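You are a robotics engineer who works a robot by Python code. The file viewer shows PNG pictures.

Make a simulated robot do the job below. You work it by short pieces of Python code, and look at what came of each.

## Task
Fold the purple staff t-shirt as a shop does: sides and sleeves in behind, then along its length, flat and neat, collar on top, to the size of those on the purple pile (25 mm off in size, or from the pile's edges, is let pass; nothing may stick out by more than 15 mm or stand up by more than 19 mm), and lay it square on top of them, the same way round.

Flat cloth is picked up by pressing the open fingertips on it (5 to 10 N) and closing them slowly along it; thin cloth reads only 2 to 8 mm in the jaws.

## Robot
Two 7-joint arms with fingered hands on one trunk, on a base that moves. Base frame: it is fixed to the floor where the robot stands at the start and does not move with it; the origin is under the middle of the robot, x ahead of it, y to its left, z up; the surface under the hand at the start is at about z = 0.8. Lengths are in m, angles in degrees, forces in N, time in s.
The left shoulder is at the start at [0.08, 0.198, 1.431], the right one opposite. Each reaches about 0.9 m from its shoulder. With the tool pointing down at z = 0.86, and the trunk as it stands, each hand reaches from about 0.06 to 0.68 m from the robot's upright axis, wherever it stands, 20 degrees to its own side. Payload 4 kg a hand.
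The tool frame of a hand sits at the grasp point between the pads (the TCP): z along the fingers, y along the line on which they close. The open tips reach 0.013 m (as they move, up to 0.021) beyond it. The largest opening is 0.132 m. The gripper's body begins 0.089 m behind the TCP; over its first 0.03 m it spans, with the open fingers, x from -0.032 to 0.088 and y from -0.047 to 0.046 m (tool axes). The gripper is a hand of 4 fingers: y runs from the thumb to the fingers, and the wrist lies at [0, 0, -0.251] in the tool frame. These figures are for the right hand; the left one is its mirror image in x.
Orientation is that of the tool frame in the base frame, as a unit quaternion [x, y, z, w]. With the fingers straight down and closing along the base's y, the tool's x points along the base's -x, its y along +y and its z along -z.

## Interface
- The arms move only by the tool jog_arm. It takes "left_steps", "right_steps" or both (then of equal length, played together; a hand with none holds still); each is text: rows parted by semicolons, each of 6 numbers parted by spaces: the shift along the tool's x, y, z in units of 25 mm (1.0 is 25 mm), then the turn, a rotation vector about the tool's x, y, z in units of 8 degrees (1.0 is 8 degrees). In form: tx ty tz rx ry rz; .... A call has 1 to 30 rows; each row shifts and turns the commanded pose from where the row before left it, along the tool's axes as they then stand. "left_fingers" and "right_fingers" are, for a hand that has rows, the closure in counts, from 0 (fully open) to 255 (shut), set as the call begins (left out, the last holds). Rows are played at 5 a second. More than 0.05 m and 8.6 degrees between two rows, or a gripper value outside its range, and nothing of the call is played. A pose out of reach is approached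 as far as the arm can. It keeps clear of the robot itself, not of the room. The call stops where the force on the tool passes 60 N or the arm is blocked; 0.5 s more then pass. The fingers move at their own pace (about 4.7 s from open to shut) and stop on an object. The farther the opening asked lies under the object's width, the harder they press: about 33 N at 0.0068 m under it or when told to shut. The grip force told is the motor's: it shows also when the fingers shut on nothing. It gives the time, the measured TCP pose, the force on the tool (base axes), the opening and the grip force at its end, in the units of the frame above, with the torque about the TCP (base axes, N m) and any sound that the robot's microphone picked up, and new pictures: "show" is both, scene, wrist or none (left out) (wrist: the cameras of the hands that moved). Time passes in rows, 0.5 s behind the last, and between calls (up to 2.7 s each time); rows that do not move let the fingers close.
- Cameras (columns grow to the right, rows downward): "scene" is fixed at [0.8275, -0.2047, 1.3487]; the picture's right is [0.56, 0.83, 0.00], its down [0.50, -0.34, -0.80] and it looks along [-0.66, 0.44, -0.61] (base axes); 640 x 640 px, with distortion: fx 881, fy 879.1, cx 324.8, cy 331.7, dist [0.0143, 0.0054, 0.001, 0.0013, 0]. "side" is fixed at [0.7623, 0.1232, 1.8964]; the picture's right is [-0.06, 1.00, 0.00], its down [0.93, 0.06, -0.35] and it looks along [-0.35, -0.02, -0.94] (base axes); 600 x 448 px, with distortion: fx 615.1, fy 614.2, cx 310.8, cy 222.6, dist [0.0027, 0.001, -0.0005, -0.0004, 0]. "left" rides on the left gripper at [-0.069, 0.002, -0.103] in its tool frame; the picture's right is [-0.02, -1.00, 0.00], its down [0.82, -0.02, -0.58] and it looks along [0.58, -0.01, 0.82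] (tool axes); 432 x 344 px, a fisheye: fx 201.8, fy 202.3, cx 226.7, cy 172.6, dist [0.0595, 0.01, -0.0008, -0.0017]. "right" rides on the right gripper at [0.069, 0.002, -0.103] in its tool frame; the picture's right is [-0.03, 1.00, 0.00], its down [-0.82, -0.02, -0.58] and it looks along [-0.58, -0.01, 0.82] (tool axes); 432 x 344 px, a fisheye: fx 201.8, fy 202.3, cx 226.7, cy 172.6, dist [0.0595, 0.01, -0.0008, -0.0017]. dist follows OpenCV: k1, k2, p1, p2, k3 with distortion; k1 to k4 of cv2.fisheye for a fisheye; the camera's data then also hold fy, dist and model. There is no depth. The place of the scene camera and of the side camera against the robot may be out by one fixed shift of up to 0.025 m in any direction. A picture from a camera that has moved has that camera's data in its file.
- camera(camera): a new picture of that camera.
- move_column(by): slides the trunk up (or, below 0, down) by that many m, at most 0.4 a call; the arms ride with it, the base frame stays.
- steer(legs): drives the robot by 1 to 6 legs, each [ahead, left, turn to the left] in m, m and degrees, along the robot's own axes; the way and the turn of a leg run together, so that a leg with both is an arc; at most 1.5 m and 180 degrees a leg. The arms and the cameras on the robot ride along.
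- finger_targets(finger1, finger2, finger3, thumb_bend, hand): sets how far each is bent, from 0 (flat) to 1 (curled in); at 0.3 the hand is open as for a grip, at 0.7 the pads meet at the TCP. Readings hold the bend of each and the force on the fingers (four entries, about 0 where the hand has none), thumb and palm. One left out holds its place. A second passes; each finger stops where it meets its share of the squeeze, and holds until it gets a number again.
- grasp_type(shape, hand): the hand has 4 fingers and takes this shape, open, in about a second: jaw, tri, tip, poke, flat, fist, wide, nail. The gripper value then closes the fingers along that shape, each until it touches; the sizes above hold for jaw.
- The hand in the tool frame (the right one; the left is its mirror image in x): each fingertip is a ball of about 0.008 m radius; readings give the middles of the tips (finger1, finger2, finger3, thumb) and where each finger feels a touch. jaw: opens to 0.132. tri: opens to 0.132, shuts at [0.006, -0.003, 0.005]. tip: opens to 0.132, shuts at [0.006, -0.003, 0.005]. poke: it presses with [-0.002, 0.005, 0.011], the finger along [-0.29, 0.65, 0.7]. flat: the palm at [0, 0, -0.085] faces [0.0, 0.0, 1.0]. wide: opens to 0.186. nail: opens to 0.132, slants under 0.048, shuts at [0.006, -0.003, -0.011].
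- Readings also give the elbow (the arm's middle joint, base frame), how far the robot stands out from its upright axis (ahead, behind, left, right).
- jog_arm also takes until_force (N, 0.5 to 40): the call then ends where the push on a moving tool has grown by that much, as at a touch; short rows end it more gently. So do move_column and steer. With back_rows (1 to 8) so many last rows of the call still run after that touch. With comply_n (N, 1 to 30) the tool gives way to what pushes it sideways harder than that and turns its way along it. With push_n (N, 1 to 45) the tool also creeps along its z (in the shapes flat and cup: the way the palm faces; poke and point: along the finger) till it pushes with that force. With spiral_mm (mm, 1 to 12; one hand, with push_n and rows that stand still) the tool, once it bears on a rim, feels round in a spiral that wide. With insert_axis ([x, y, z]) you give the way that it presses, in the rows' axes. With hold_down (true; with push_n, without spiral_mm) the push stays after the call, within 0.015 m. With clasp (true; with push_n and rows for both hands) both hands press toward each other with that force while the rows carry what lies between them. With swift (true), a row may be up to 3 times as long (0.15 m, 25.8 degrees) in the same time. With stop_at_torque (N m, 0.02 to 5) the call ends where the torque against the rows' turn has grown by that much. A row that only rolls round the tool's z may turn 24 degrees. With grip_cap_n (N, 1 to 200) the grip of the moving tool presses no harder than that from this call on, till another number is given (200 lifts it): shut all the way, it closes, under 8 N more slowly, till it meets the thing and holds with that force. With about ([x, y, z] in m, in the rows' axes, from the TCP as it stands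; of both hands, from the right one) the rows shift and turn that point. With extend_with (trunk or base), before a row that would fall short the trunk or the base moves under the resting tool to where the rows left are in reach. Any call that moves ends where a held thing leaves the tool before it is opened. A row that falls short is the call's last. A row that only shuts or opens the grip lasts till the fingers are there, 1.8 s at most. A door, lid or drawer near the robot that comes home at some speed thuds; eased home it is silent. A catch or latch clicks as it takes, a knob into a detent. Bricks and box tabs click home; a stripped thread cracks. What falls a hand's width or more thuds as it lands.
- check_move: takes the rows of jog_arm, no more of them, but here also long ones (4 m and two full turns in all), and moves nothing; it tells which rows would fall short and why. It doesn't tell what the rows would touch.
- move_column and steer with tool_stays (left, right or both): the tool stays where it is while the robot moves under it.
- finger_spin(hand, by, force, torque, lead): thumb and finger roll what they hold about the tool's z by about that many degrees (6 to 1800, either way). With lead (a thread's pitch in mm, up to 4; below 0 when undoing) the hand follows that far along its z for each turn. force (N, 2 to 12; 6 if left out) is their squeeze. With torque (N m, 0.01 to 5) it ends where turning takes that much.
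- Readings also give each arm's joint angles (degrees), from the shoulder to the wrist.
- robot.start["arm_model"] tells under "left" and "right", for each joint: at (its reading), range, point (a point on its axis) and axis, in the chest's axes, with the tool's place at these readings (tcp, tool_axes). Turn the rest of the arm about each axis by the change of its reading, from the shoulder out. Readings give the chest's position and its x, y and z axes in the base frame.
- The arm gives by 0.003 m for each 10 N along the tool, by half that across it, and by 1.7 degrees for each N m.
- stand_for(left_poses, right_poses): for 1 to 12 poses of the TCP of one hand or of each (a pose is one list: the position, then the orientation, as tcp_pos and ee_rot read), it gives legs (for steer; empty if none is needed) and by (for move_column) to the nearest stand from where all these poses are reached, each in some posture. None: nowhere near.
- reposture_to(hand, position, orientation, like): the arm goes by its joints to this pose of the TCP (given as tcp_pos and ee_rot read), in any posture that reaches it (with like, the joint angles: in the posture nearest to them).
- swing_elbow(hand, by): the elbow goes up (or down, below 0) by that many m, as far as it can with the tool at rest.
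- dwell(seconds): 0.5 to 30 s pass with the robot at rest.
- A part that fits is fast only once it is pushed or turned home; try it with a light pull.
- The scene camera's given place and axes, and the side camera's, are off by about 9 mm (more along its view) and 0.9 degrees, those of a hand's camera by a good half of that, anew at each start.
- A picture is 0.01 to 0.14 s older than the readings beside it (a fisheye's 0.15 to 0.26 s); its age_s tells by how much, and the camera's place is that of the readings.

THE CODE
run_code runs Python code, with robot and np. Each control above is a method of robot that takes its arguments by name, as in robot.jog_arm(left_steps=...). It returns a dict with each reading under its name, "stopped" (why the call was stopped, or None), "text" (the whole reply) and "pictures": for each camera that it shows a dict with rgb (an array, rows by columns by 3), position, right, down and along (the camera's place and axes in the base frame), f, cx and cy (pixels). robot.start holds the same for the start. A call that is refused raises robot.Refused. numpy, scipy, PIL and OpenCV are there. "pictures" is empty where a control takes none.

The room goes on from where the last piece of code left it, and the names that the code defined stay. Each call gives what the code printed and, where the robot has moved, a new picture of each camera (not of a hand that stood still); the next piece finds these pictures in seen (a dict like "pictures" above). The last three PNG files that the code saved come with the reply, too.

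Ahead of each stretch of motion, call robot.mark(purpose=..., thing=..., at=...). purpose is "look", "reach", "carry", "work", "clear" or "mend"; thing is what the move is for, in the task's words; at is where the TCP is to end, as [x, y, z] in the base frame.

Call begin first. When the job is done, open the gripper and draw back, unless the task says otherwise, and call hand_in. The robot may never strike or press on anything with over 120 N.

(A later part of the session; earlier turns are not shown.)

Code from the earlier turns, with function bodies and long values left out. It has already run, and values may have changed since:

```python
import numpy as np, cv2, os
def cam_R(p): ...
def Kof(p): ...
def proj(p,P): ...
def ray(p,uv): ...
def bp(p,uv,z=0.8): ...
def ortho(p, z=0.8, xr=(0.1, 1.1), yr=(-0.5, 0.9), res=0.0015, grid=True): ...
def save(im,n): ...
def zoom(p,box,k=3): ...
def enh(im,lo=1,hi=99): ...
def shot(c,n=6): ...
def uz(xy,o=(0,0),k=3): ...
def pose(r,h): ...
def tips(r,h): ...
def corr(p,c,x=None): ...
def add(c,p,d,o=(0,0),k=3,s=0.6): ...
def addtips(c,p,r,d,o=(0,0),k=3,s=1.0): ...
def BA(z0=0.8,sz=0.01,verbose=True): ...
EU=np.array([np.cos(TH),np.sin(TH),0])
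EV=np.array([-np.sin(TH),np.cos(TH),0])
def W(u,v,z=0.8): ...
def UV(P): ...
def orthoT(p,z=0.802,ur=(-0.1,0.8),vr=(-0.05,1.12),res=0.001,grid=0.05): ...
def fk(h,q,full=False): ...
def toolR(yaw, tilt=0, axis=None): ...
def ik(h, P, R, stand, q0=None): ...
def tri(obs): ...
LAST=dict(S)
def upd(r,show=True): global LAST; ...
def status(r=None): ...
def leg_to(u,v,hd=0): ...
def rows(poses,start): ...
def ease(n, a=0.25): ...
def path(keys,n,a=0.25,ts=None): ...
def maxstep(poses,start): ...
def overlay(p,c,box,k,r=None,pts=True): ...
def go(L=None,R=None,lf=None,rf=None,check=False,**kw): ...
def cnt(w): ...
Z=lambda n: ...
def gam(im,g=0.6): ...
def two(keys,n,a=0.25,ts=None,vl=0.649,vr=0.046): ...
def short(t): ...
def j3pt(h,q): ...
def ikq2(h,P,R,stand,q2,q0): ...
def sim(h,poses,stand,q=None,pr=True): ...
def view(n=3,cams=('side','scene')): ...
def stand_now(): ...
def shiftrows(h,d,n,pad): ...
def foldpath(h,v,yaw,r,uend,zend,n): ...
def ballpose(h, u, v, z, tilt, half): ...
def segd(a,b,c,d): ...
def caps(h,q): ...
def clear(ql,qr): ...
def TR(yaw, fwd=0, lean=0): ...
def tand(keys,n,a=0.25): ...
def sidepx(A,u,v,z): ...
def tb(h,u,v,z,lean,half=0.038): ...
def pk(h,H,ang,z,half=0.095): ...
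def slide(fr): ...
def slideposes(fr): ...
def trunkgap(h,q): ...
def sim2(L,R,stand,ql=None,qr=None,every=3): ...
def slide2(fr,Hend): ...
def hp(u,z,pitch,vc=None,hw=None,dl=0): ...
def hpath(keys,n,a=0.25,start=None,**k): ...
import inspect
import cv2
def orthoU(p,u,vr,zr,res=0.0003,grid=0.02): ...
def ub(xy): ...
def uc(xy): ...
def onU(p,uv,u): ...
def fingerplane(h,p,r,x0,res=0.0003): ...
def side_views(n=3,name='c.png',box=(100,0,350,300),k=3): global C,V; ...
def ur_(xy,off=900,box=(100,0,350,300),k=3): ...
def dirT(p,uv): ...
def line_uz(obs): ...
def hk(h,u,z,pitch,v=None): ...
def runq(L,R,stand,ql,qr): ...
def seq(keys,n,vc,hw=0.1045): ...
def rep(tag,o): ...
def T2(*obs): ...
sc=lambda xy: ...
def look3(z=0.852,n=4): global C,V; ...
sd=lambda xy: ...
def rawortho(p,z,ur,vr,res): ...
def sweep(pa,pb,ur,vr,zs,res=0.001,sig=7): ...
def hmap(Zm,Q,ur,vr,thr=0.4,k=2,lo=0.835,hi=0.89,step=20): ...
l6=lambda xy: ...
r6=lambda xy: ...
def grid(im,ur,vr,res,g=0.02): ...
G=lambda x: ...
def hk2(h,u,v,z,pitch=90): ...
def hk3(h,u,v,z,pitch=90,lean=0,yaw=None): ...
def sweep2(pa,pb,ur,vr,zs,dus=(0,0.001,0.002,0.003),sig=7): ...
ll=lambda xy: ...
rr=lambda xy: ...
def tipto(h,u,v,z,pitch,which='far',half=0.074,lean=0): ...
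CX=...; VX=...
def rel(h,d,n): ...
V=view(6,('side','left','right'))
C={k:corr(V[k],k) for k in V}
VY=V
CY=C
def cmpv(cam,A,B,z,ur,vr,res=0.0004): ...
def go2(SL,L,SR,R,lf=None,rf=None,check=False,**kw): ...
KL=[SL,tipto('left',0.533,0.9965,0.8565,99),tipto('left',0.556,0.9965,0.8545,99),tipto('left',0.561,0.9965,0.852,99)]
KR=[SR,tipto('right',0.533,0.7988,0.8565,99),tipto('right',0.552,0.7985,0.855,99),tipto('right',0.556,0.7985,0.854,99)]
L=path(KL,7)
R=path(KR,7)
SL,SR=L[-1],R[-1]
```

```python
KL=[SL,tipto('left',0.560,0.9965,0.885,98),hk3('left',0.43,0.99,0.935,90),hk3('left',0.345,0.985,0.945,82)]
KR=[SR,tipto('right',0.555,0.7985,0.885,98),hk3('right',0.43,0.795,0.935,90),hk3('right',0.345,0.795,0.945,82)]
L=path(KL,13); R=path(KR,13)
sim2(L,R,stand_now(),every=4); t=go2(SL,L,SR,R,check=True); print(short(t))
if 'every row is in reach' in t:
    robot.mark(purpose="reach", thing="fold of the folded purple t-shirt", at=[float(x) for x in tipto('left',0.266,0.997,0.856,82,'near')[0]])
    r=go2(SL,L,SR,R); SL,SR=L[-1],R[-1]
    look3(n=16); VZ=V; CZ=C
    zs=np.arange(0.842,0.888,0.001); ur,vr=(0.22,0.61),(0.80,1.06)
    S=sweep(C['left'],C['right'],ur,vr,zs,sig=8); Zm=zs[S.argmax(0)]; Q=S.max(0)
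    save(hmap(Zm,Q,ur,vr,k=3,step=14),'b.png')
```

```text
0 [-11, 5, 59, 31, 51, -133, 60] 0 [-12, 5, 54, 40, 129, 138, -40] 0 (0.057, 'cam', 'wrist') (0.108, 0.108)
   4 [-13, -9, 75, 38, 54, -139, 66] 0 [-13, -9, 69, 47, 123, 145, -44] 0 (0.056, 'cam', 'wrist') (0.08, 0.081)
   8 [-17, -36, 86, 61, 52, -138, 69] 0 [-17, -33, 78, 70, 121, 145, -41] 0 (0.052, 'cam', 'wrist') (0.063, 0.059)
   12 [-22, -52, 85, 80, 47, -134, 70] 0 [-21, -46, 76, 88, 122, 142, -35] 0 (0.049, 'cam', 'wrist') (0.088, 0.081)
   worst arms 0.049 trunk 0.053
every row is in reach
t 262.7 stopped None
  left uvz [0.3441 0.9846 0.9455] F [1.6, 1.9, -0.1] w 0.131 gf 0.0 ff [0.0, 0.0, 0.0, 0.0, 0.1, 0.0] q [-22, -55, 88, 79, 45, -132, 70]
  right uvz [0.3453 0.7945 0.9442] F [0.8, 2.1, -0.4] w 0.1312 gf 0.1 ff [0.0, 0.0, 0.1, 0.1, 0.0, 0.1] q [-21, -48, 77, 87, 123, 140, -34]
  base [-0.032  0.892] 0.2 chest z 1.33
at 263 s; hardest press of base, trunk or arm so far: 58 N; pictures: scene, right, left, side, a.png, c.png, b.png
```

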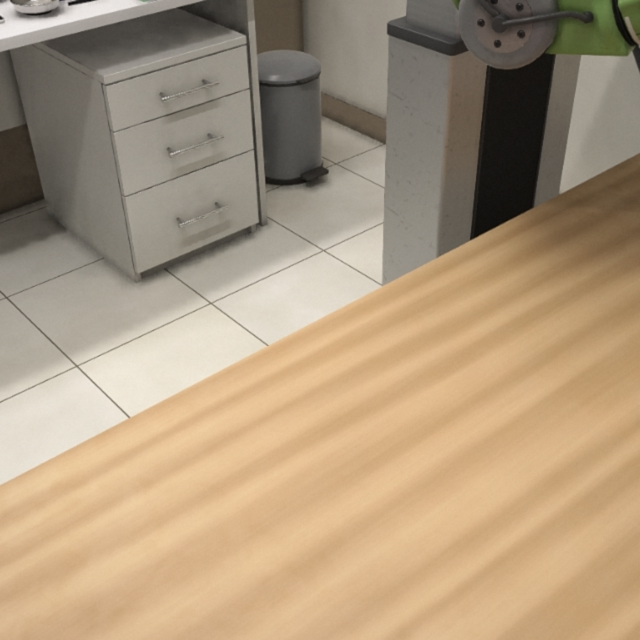

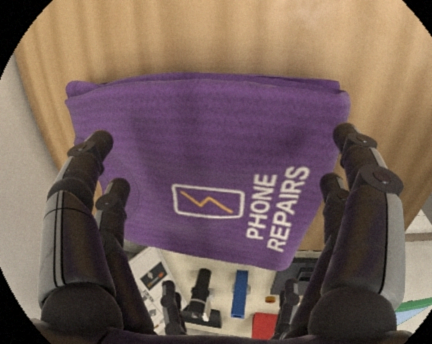

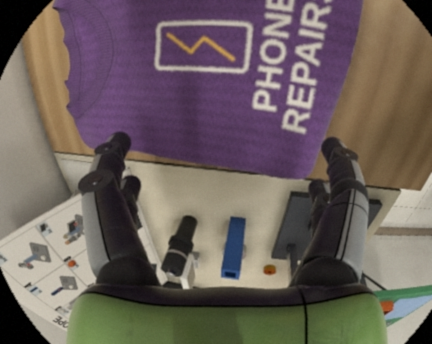

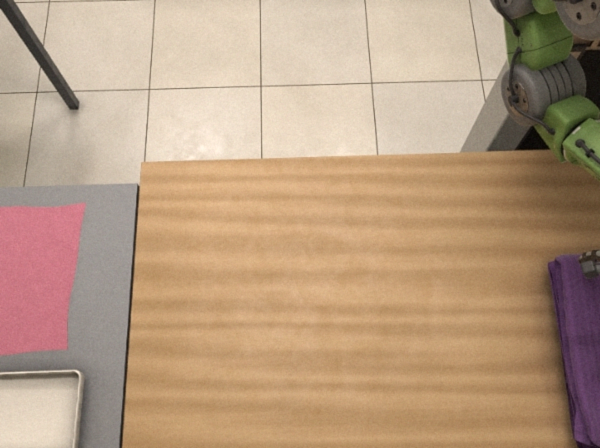

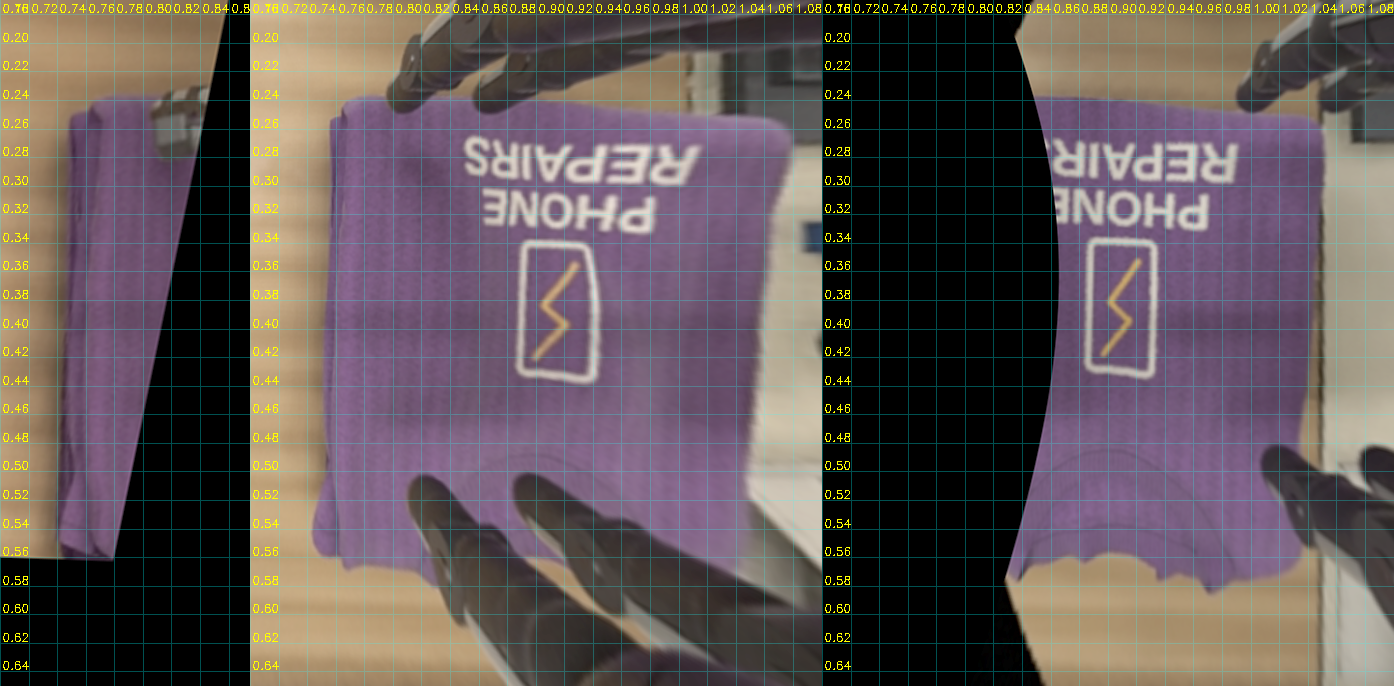

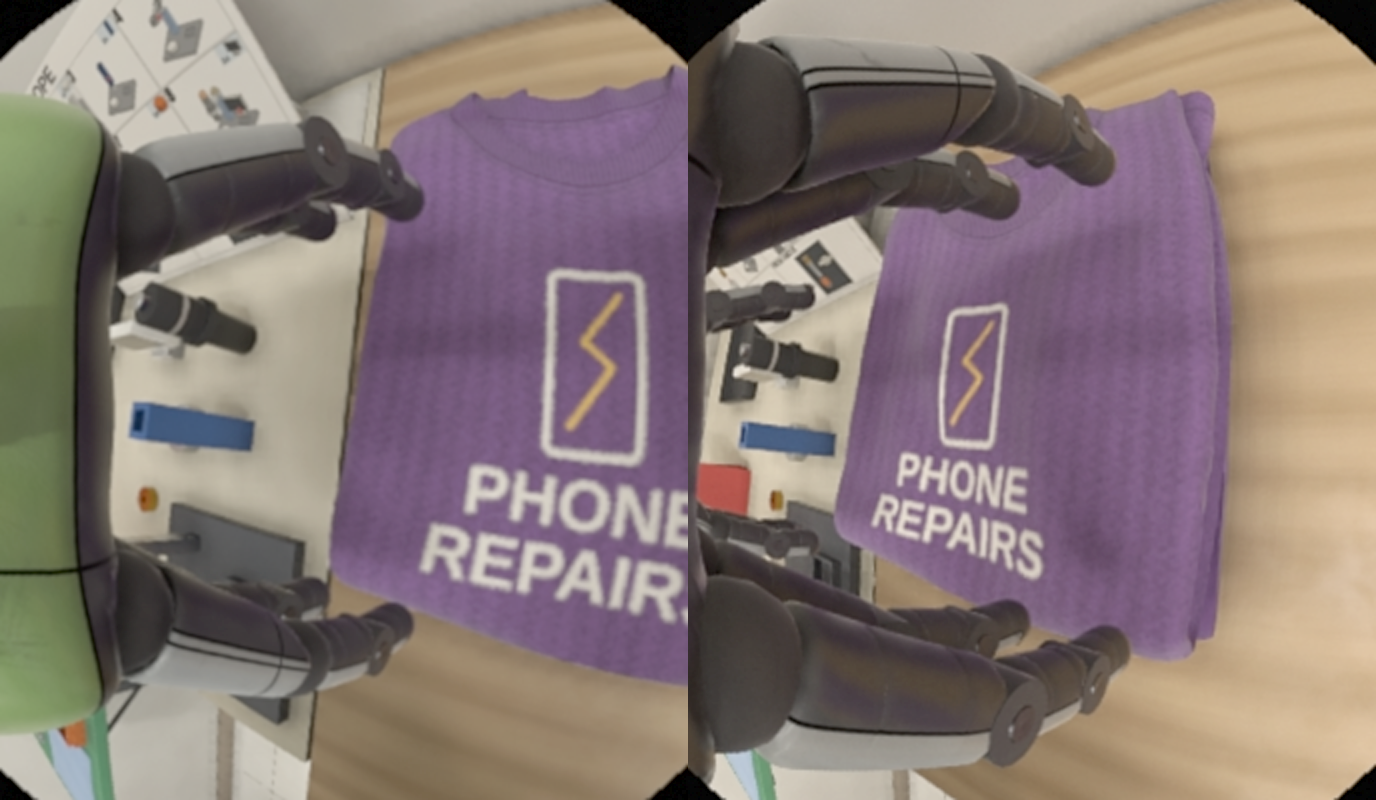

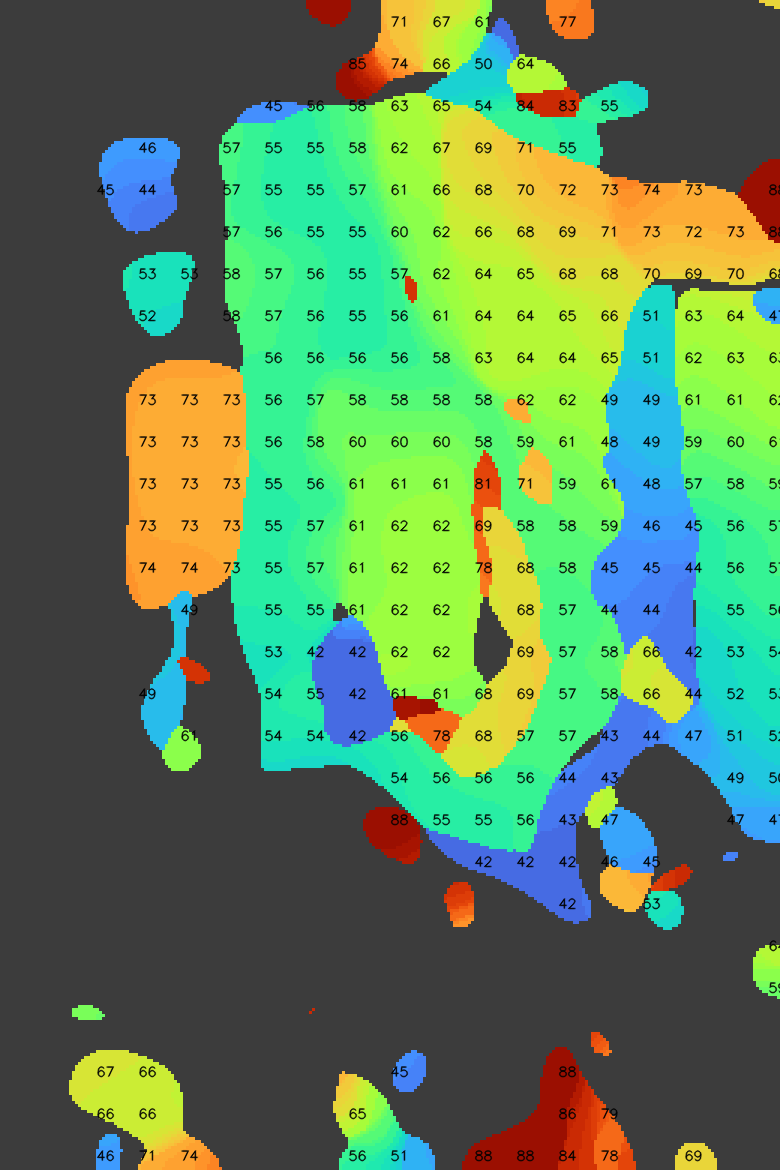

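```python
def inner(u,v,z,pitch=102,lean=-20):
    P,R_=tipto('right',u,v,z,pitch,lean=lean)
    x=R_.apply([1,0,0]); x=x if x@np.array(EV)>0 else -x
    return (P-0.018*x,R_)
KL=[SL,tipto('left',0.272,0.993,0.89,82,'near'),tipto('left',0.272,0.994,0.855,82,'near')]
KR=[SR,inner(0.50,0.755,0.915,94,-10),inner(0.536,0.722,0.872,101,-19),inner(0.538,0.722,0.843)]
L=path(KL,14); R=path(KR,14)
print(maxstep(R,SR))
sim2(L,R,stand_now(),every=3); t=go2(SL,L,SR,R,check=True); print(short(t))
for p in R[::2]+[R[-1]]:
    print(np.round([UV(p[0]+p[1].apply(q)) for q in ([0.018,0.074,0.005],[-0.018,0.074,0.005],[-0.018,-0.074,0.005],[0.018,-0.074,0.005])],3).tolist())
```

```text
(np.float64(0.01979877768728203), np.float64(3.0151452851831158))
   0 [-22, -54, 87, 78, 45, -132, 69] 0 [-19, -46, 78, 85, 123, 141, -36] 0 (0.054, 'cam', 'wrist') (0.089, 0.076)
   3 [-21, -53, 84, 79, 43, -129, 66] 0 [-9, -37, 80, 72, 127, 144, -46] 0 (0.098, 'cam', 'wrist') (0.086, 0.04)
   6 [-20, -52, 81, 80, 41, -125, 64] 0 [0, -23, 77, 55, 131, 147, -55] 0 (0.156, 'cam', 'wrist') (0.083, 0.045)
   9 [-20, -51, 77, 79, 39, -122, 61] 0 [8, -6, 66, 40, 137, 146, -63] 0 (0.209, 'cam', 'hand') (0.082, 0.087)
   12 [-20, -50, 74, 79, 37, -118, 60] 0 [10, 3, 55, 36, 144, 141, -62] 0 (0.226, 'cam', 'hand') (0.081, 0.11)
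   13 [-20, -50, 74, 79, 37, -118, 59] 0 [10, 3, 54, 36, 144, 140, -62] 0 (0.227, 'cam', 'hand') (0.081, 0.112)
   worst arms 0.054 trunk 0.03
every row is in reach
[[0.277, 0.774, 0.93], [0.277, 0.81, 0.931], [0.424, 0.81, 0.95], [0.424, 0.774, 0.949]]
[[0.298, 0.76, 0.931], [0.298, 0.796, 0.932], [0.445, 0.796, 0.944], [0.445, 0.76, 0.942]]
[[0.325, 0.74, 0.927], [0.324, 0.776, 0.931], [0.472, 0.777, 0.932], [0.473, 0.741, 0.928]]
[[0.349, 0.721, 0.92], [0.349, 0.756, 0.926], [0.497, 0.758, 0.917], [0.497, 0.722, 0.911]]
[[0.373, 0.696, 0.908], [0.373, 0.731, 0.917], [0.52, 0.736, 0.899], [0.52, 0.701, 0.89]]
[[0.39, 0.679, 0.888], [0.39, 0.713, 0.9], [0.536, 0.722, 0.873], [0.536, 0.688, 0.862]]
[[0.393, 0.678, 0.865], [0.393, 0.712, 0.877], [0.538, 0.722, 0.849], [0.538, 0.688, 0.837]]
[[0.393, 0.678, 0.86], [0.393, 0.711, 0.872], [0.538, 0.722, 0.843], [0.538, 0.688, 0.831]]
at 263 s; hardest press of base, trunk or arm so far: 58 N; pictures: scene, side
```

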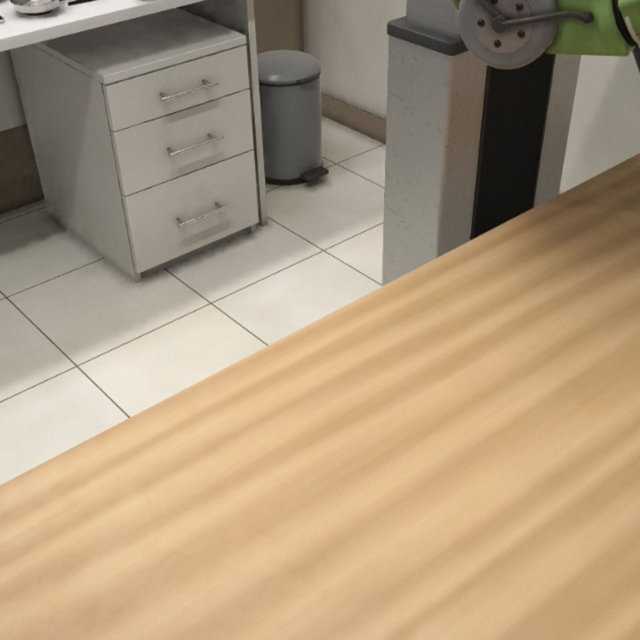

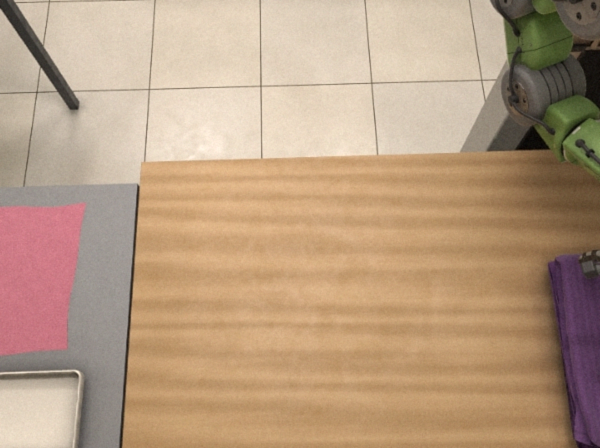

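```python
KR=[SR,inner(0.495,0.785,0.925,92,-3),inner(0.533,0.732,0.886,100,-15),inner(0.538,0.722,0.843)]
R=path(KR,14)
print(maxstep(R,SR))
sim2(L,R,stand_now(),every=3); t=go2(SL,L,SR,R,check=True); print(short(t))
if 'every row is in reach' in t:
    robot.mark(purpose="work", thing="press the fold of the purple t-shirt flat", at=[float(x) for x in L[-1][0]])
    r=go2(SL,L,SR,R); SL,SR=L[-1],R[-1]
    look3(n=8); V1=V; C1=C
    for h in ('left','right'): print(h,np.round([UV(p) for p in tips(LAST,h)],4).tolist())
```

```text
(np.float64(0.020078688483304602), np.float64(3.3377022477803577))
   0 [-22, -54, 87, 78, 45, -132, 69] 0 [-20, -46, 78, 84, 123, 141, -36] 0 (0.051, 'cam', 'wrist') (0.089, 0.078)
   3 [-21, -53, 84, 79, 43, -129, 66] 0 [-13, -34, 80, 68, 124, 145, -44] 0 (0.084, 'cam', 'wrist') (0.086, 0.049)
   6 [-20, -52, 81, 80, 41, -125, 64] 0 [-4, -19, 76, 52, 127, 147, -53] 0 (0.142, 'cam', 'wrist') (0.083, 0.056)
   9 [-20, -51, 77, 79, 39, -122, 61] 0 [6, -5, 67, 39, 135, 146, -62] 0 (0.203, 'cam', 'hand') (0.082, 0.088)
   12 [-20, -50, 74, 79, 37, -118, 60] 0 [10, 3, 56, 36, 143, 140, -62] 0 (0.225, 'cam', 'hand') (0.081, 0.109)
   13 [-20, -50, 74, 79, 37, -118, 59] 0 [10, 3, 54, 36, 145, 139, -62] 0 (0.227, 'cam', 'hand') (0.081, 0.112)
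   worst arms 0.051 trunk 0.042
every row is in reach
t 266.2 stopped None
  left uvz [0.3447 0.9927 0.8723] F [1.0, 2.2, 6.2] w 0.1313 gf 0.1 ff [0.0, 0.0, 0.0, 0.1, 0.0, 0.0] q [-20, -50, 75, 79, 37, -118, 60]
  right uvz [0.4671 0.697  0.8553] F [0.6, 1.9, 1.5] w 0.1312 gf 0.1 ff [0.0, 0.0, 0.1, 0.0, 0.0, 0.0] q [10, 3, 55, 36, 144, 140, -62]
  base [-0.032  0.892] 0.2 chest z 1.33
left [[0.418, 0.9746, 0.8772], [0.4187, 1.0112, 0.878], [0.271, 1.0105, 0.8573], [0.2717, 0.9743, 0.8574]]
right [[0.3932, 0.6761, 0.8591], [0.3935, 0.7096, 0.871], [0.5382, 0.7216, 0.8423], [0.5386, 0.6871, 0.83]]
at 266 s; hardest press of base, trunk or arm so far: 58 N; pictures: scene, right, left, side, a.png, c.png, b.png
```

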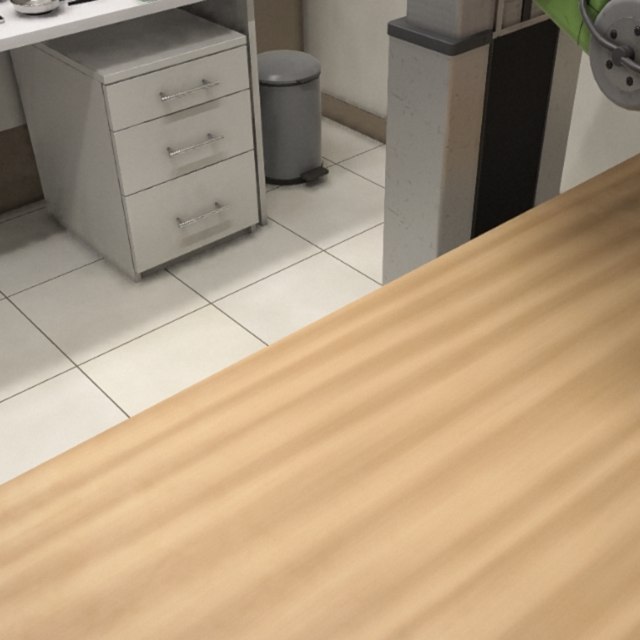

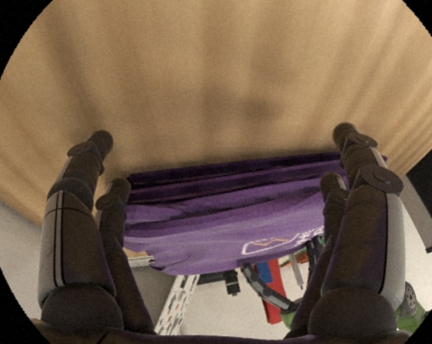

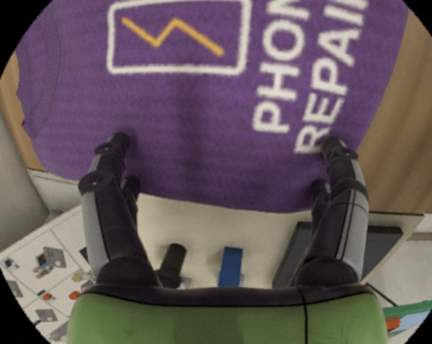

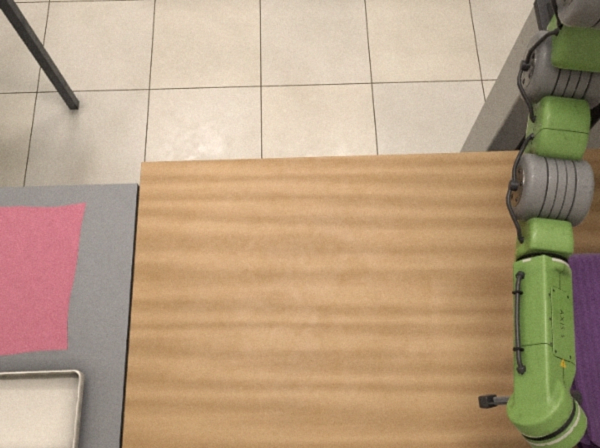

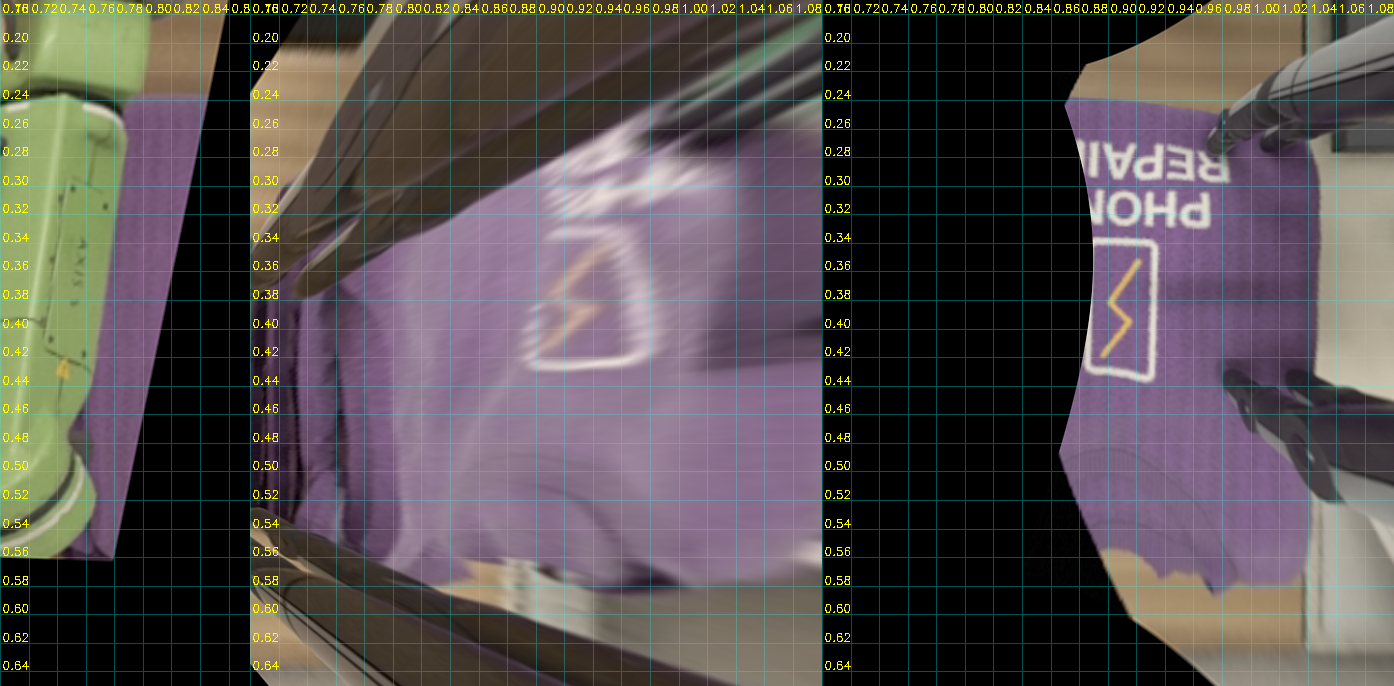

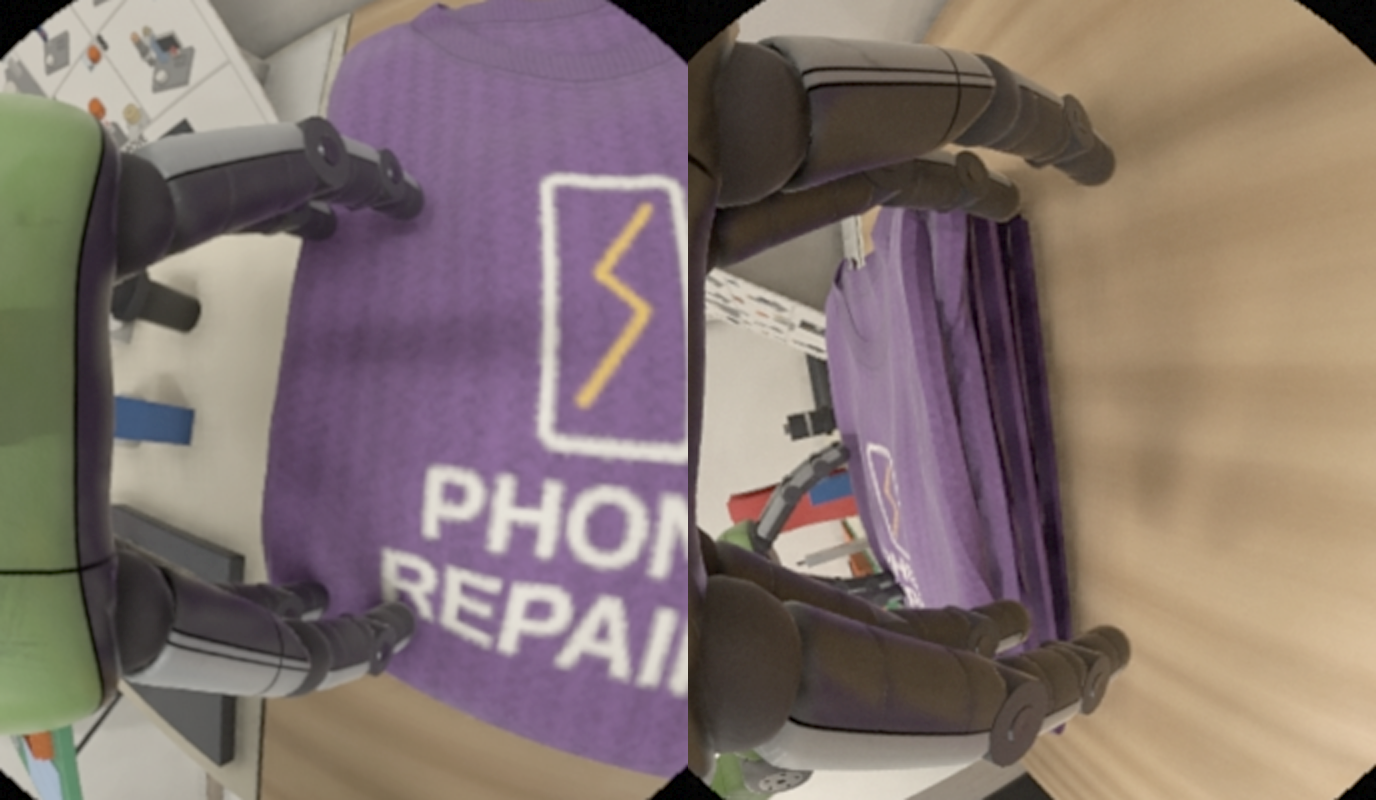

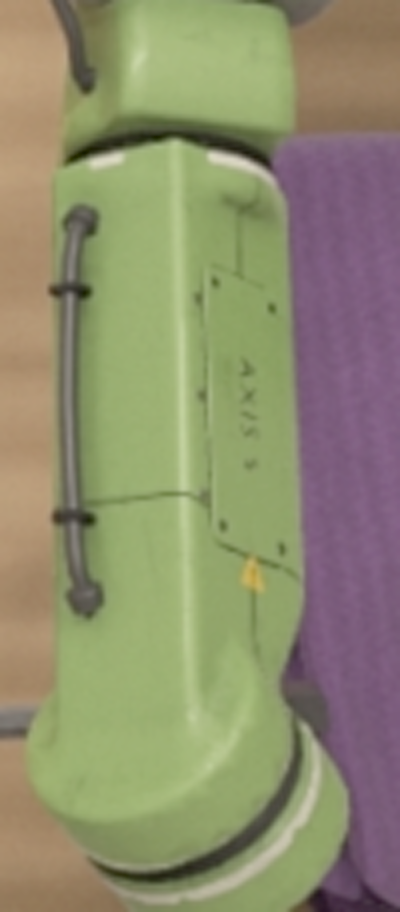

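```python
def orthoV(p,v,ur,zr,res=0.00025,g=0.01):
    us=np.arange(ur[0],ur[1],res); zs=np.arange(zr[1],zr[0],-res)
    UU,ZZ=np.meshgrid(us,zs)
    P=np.array(W(0,0,0))[None,:]+v*np.array(EV)[None,:]+UU.ravel()[:,None]*np.array(EU)[None,:]+ZZ.ravel()[:,None]*np.array([0,0,1.])[None,:]
    q=proj(p,P).astype(np.float32)
    im=gam(cv2.remap(np.ascontiguousarray(p['rgb']),np.ascontiguousarray(q[:,0].reshape(UU.shape)),np.ascontiguousarray(q[:,1].reshape(UU.shape)),cv2.INTER_CUBIC),0.55); o=im.copy()
    for u in np.arange(np.ceil(ur[0]/0.02)*0.02,ur[1],0.02):
        x=int(round((u-ur[0])/res)); cv2.line(o,(x,0),(x,o.shape[0]),(255,255,0),1); cv2.putText(o,'%.2f'%u,(x+2,12),0,0.4,(0,0,0),1)
    for z in np.arange(np.ceil(zr[0]/g)*g,zr[1],g):
        y=int(round((zr[1]-z)/res)); cv2.line(o,(0,y),(o.shape[1],y),(255,255,0),1); cv2.putText(o,'%.2f'%z,(2,y-2),0,0.4,(0,0,0),1)
    return cv2.addWeighted(im,0.7,o,0.3,0)
print(np.round(UV(C['right']['position']),4))
save(np.vstack([orthoV(C['right'],0.745,(0.22,0.62),(0.79,0.90)),orthoV(C['right'],0.76,(0.22,0.62),(0.79,0.90))]),'a.png')
```

```text
[0.4834 0.6039 0.924 ]
at 266 s; hardest press of base, trunk or arm so far: 58 N; pictures: a.png
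```

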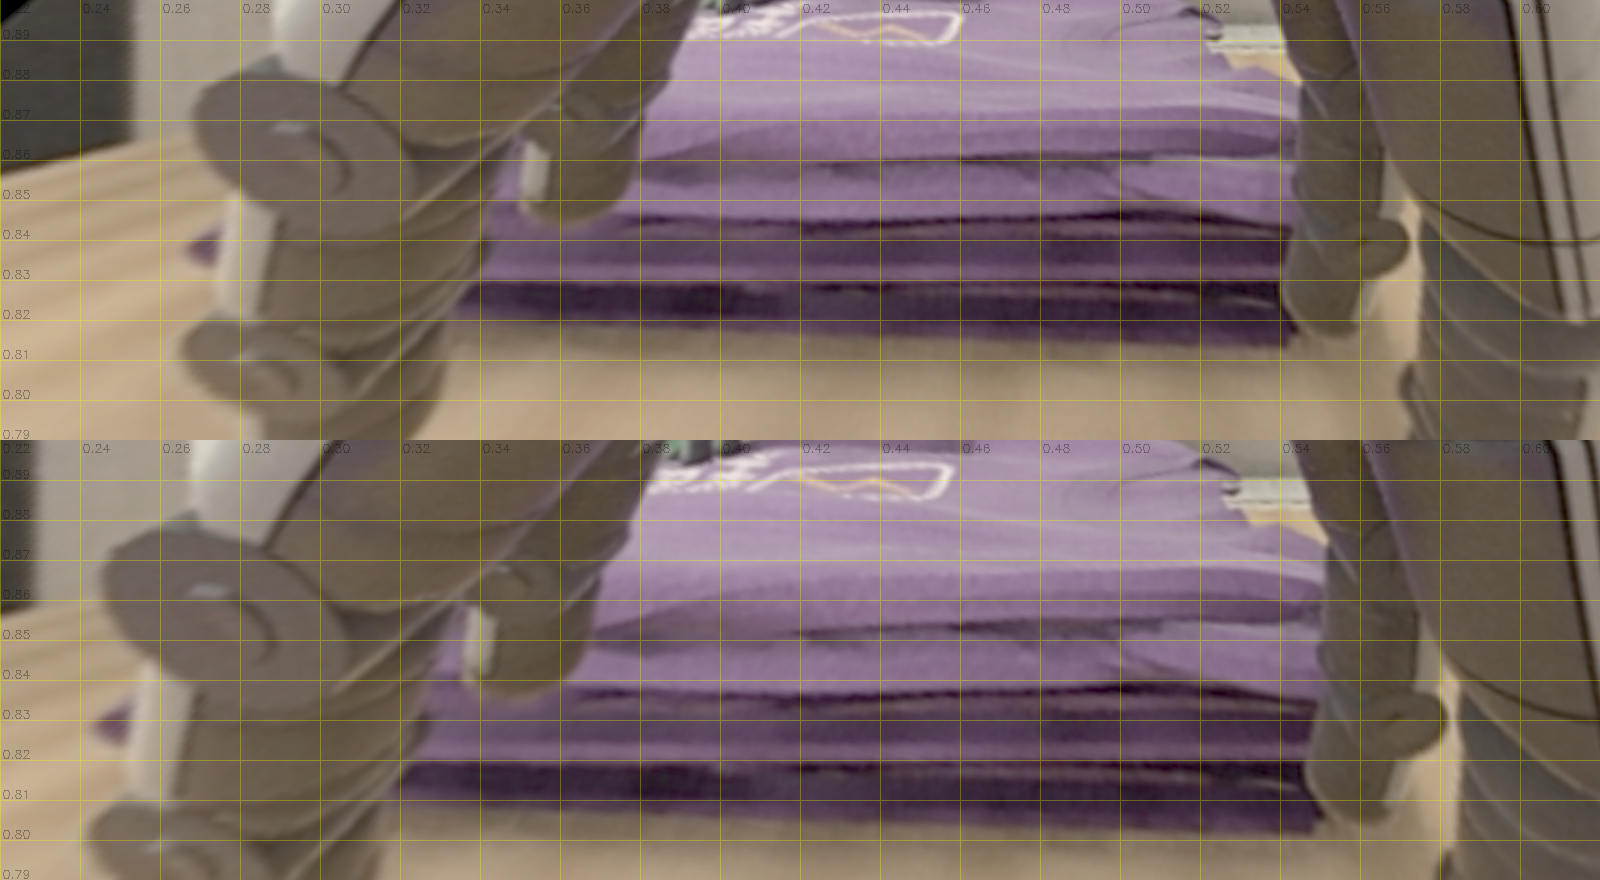

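```python
KR=[SR,inner(0.540,0.733,0.8475),inner(0.540,0.7565,0.8478)]
R=path(KR,8)
robot.mark(purpose="work", thing="tuck in the hem corner of the purple t-shirt", at=[float(x) for x in R[-1][0]])
r=go2(None,None,SR,R); SR=R[-1]
V=view(8,('side','left','right')); C={k:corr(V[k],k) for k in V}; V2=V; C2=C
save(np.vstack([orthoV(C1['right'],0.755,(0.36,0.62),(0.80,0.90),0.0002),orthoV(C['right'],0.755,(0.36,0.62),(0.80,0.90),0.0002)]),'a.png')
save(np.hstack([gam(zoom(X['side'],(540,390,600,448),10),0.6) for X in (VZ,V1,V2)]),'b.png')
print(np.round([UV(p) for p in tips(LAST,'right')],4).tolist())
```

```text
t 268.1 stopped None
  left uvz [0.3445 0.9928 0.8722] F [0.5, 2.0, 5.9] w 0.1304 gf 0.1 ff [0.0, 0.0, 0.0, 0.0, 0.0, 0.1] q [-20, -50, 75, 79, 37, -118, 60]
  right uvz [0.4694 0.7318 0.8598] F [0.1, 0.0, 1.6] w 0.1312 gf 0.0 ff [0.0, 0.0, 0.0, 0.1, 0.1, 0.0] q [6, 2, 54, 39, 146, 139, -57]
  base [-0.032  0.892] 0.2 chest z 1.33
[[0.3956, 0.711, 0.8636], [0.3959, 0.7444, 0.8755], [0.5406, 0.7565, 0.8468], [0.5409, 0.722, 0.8345]]
at 268 s; hardest press of base, trunk or arm so far: 58 N; pictures: scene, right, side, a.png, b.png
```

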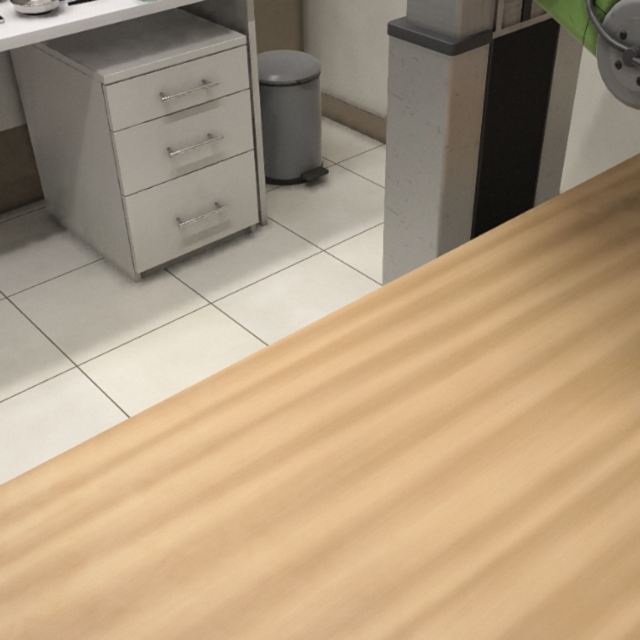

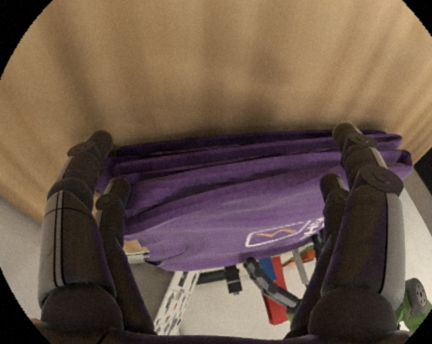

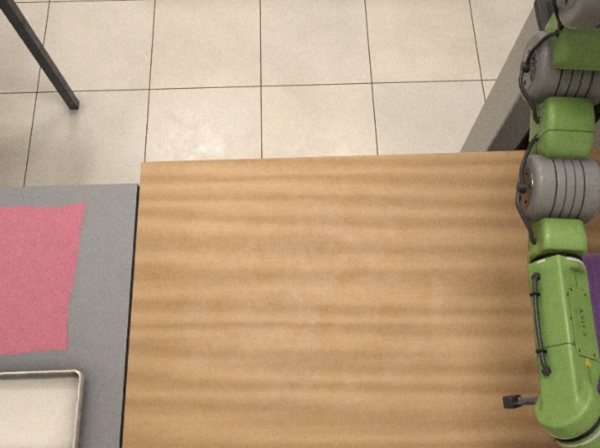

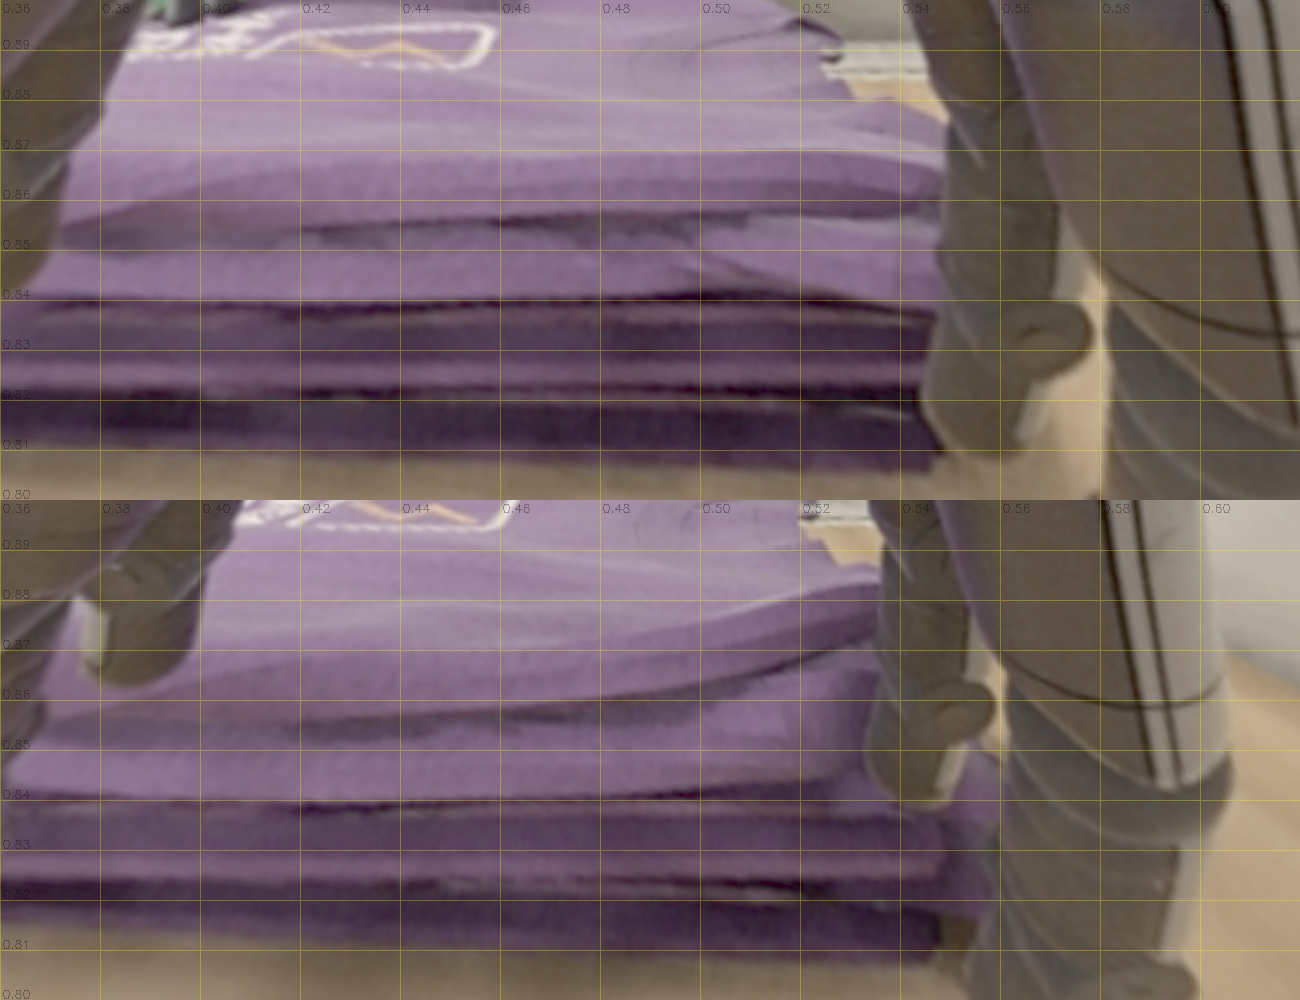

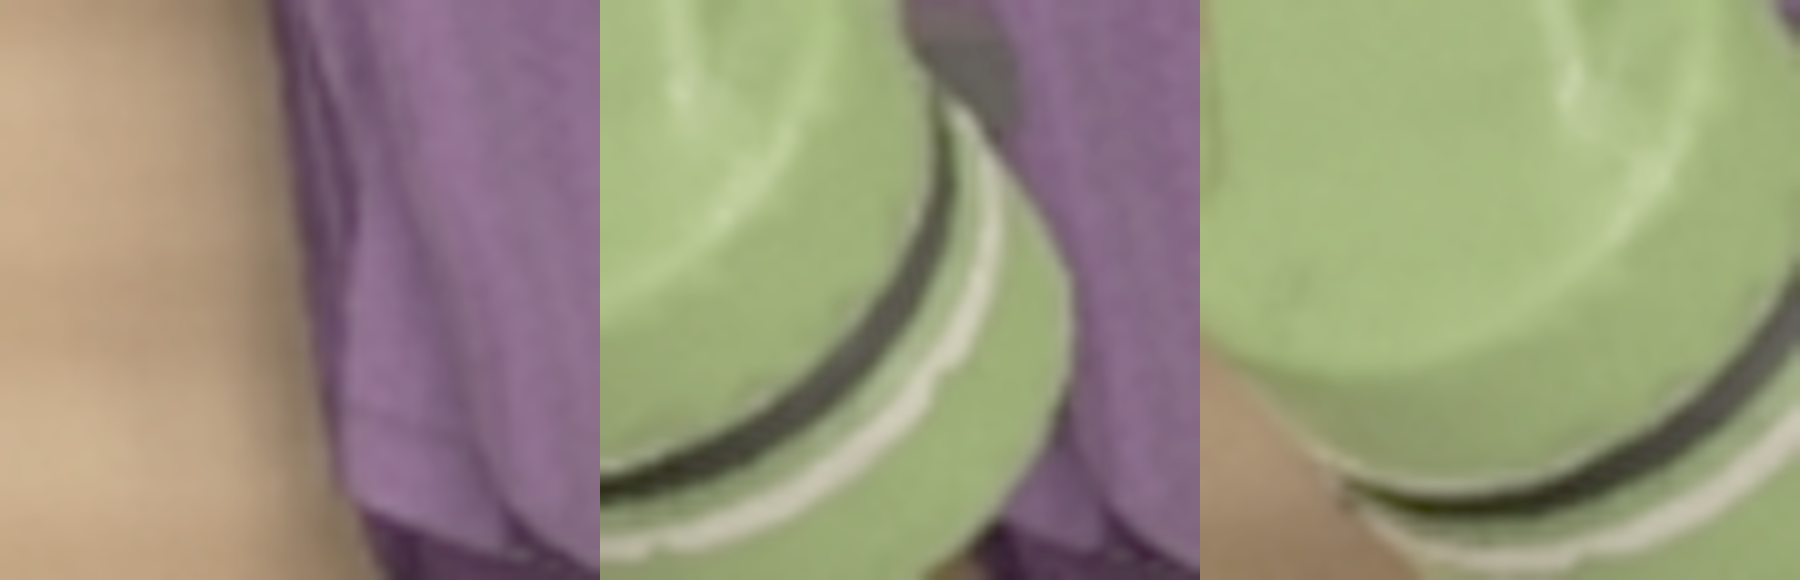

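```python
KR=[SR,inner(0.541,0.738,0.8478),inner(0.555,0.718,0.852),inner(0.575,0.712,0.862,100)]
R=path(KR,8)
robot.mark(purpose="clear", thing="hem corner of the purple t-shirt", at=[float(x) for x in R[-1][0]])
r=go2(None,None,SR,R); SR=R[-1]
V=view(8,('side','left','right')); C={k:corr(V[k],k) for k in V}; V3=V; C3=C
save(np.vstack([orthoV(C1['right'],0.755,(0.36,0.62),(0.80,0.90),0.0002),orthoV(C['right'],0.755,(0.36,0.62),(0.80,0.90),0.0002)]),'a.png')
save(np.hstack([gam(zoom(X['side'],(540,390,600,448),10),0.6) for X in (VZ,V3)]),'b.png')
print(np.round(UV(C['right']['position']),4))
```

```text
t 270.4 stopped None
  left uvz [0.3447 0.9927 0.8722] F [0.6, 2.1, 5.8] w 0.1314 gf 0.1 ff [0.0, 0.0, 0.0, 0.1, 0.0, 0.0] q [-20, -50, 75, 79, 37, -118, 60]
  right uvz [0.5037 0.6881 0.8721] F [1.4, 1.5, -0.2] w 0.1312 gf 0.0 ff [0.0, 0.0, 0.0, 0.0, 0.0, 0.1] q [10, 12, 50, 33, 146, 138, -61]
  base [-0.032  0.892] 0.2 chest z 1.33
[0.5168 0.595  0.9415]
at 270 s; hardest press of base, trunk or arm so far: 58 N; pictures: scene, right, side, a.png, b.png
```

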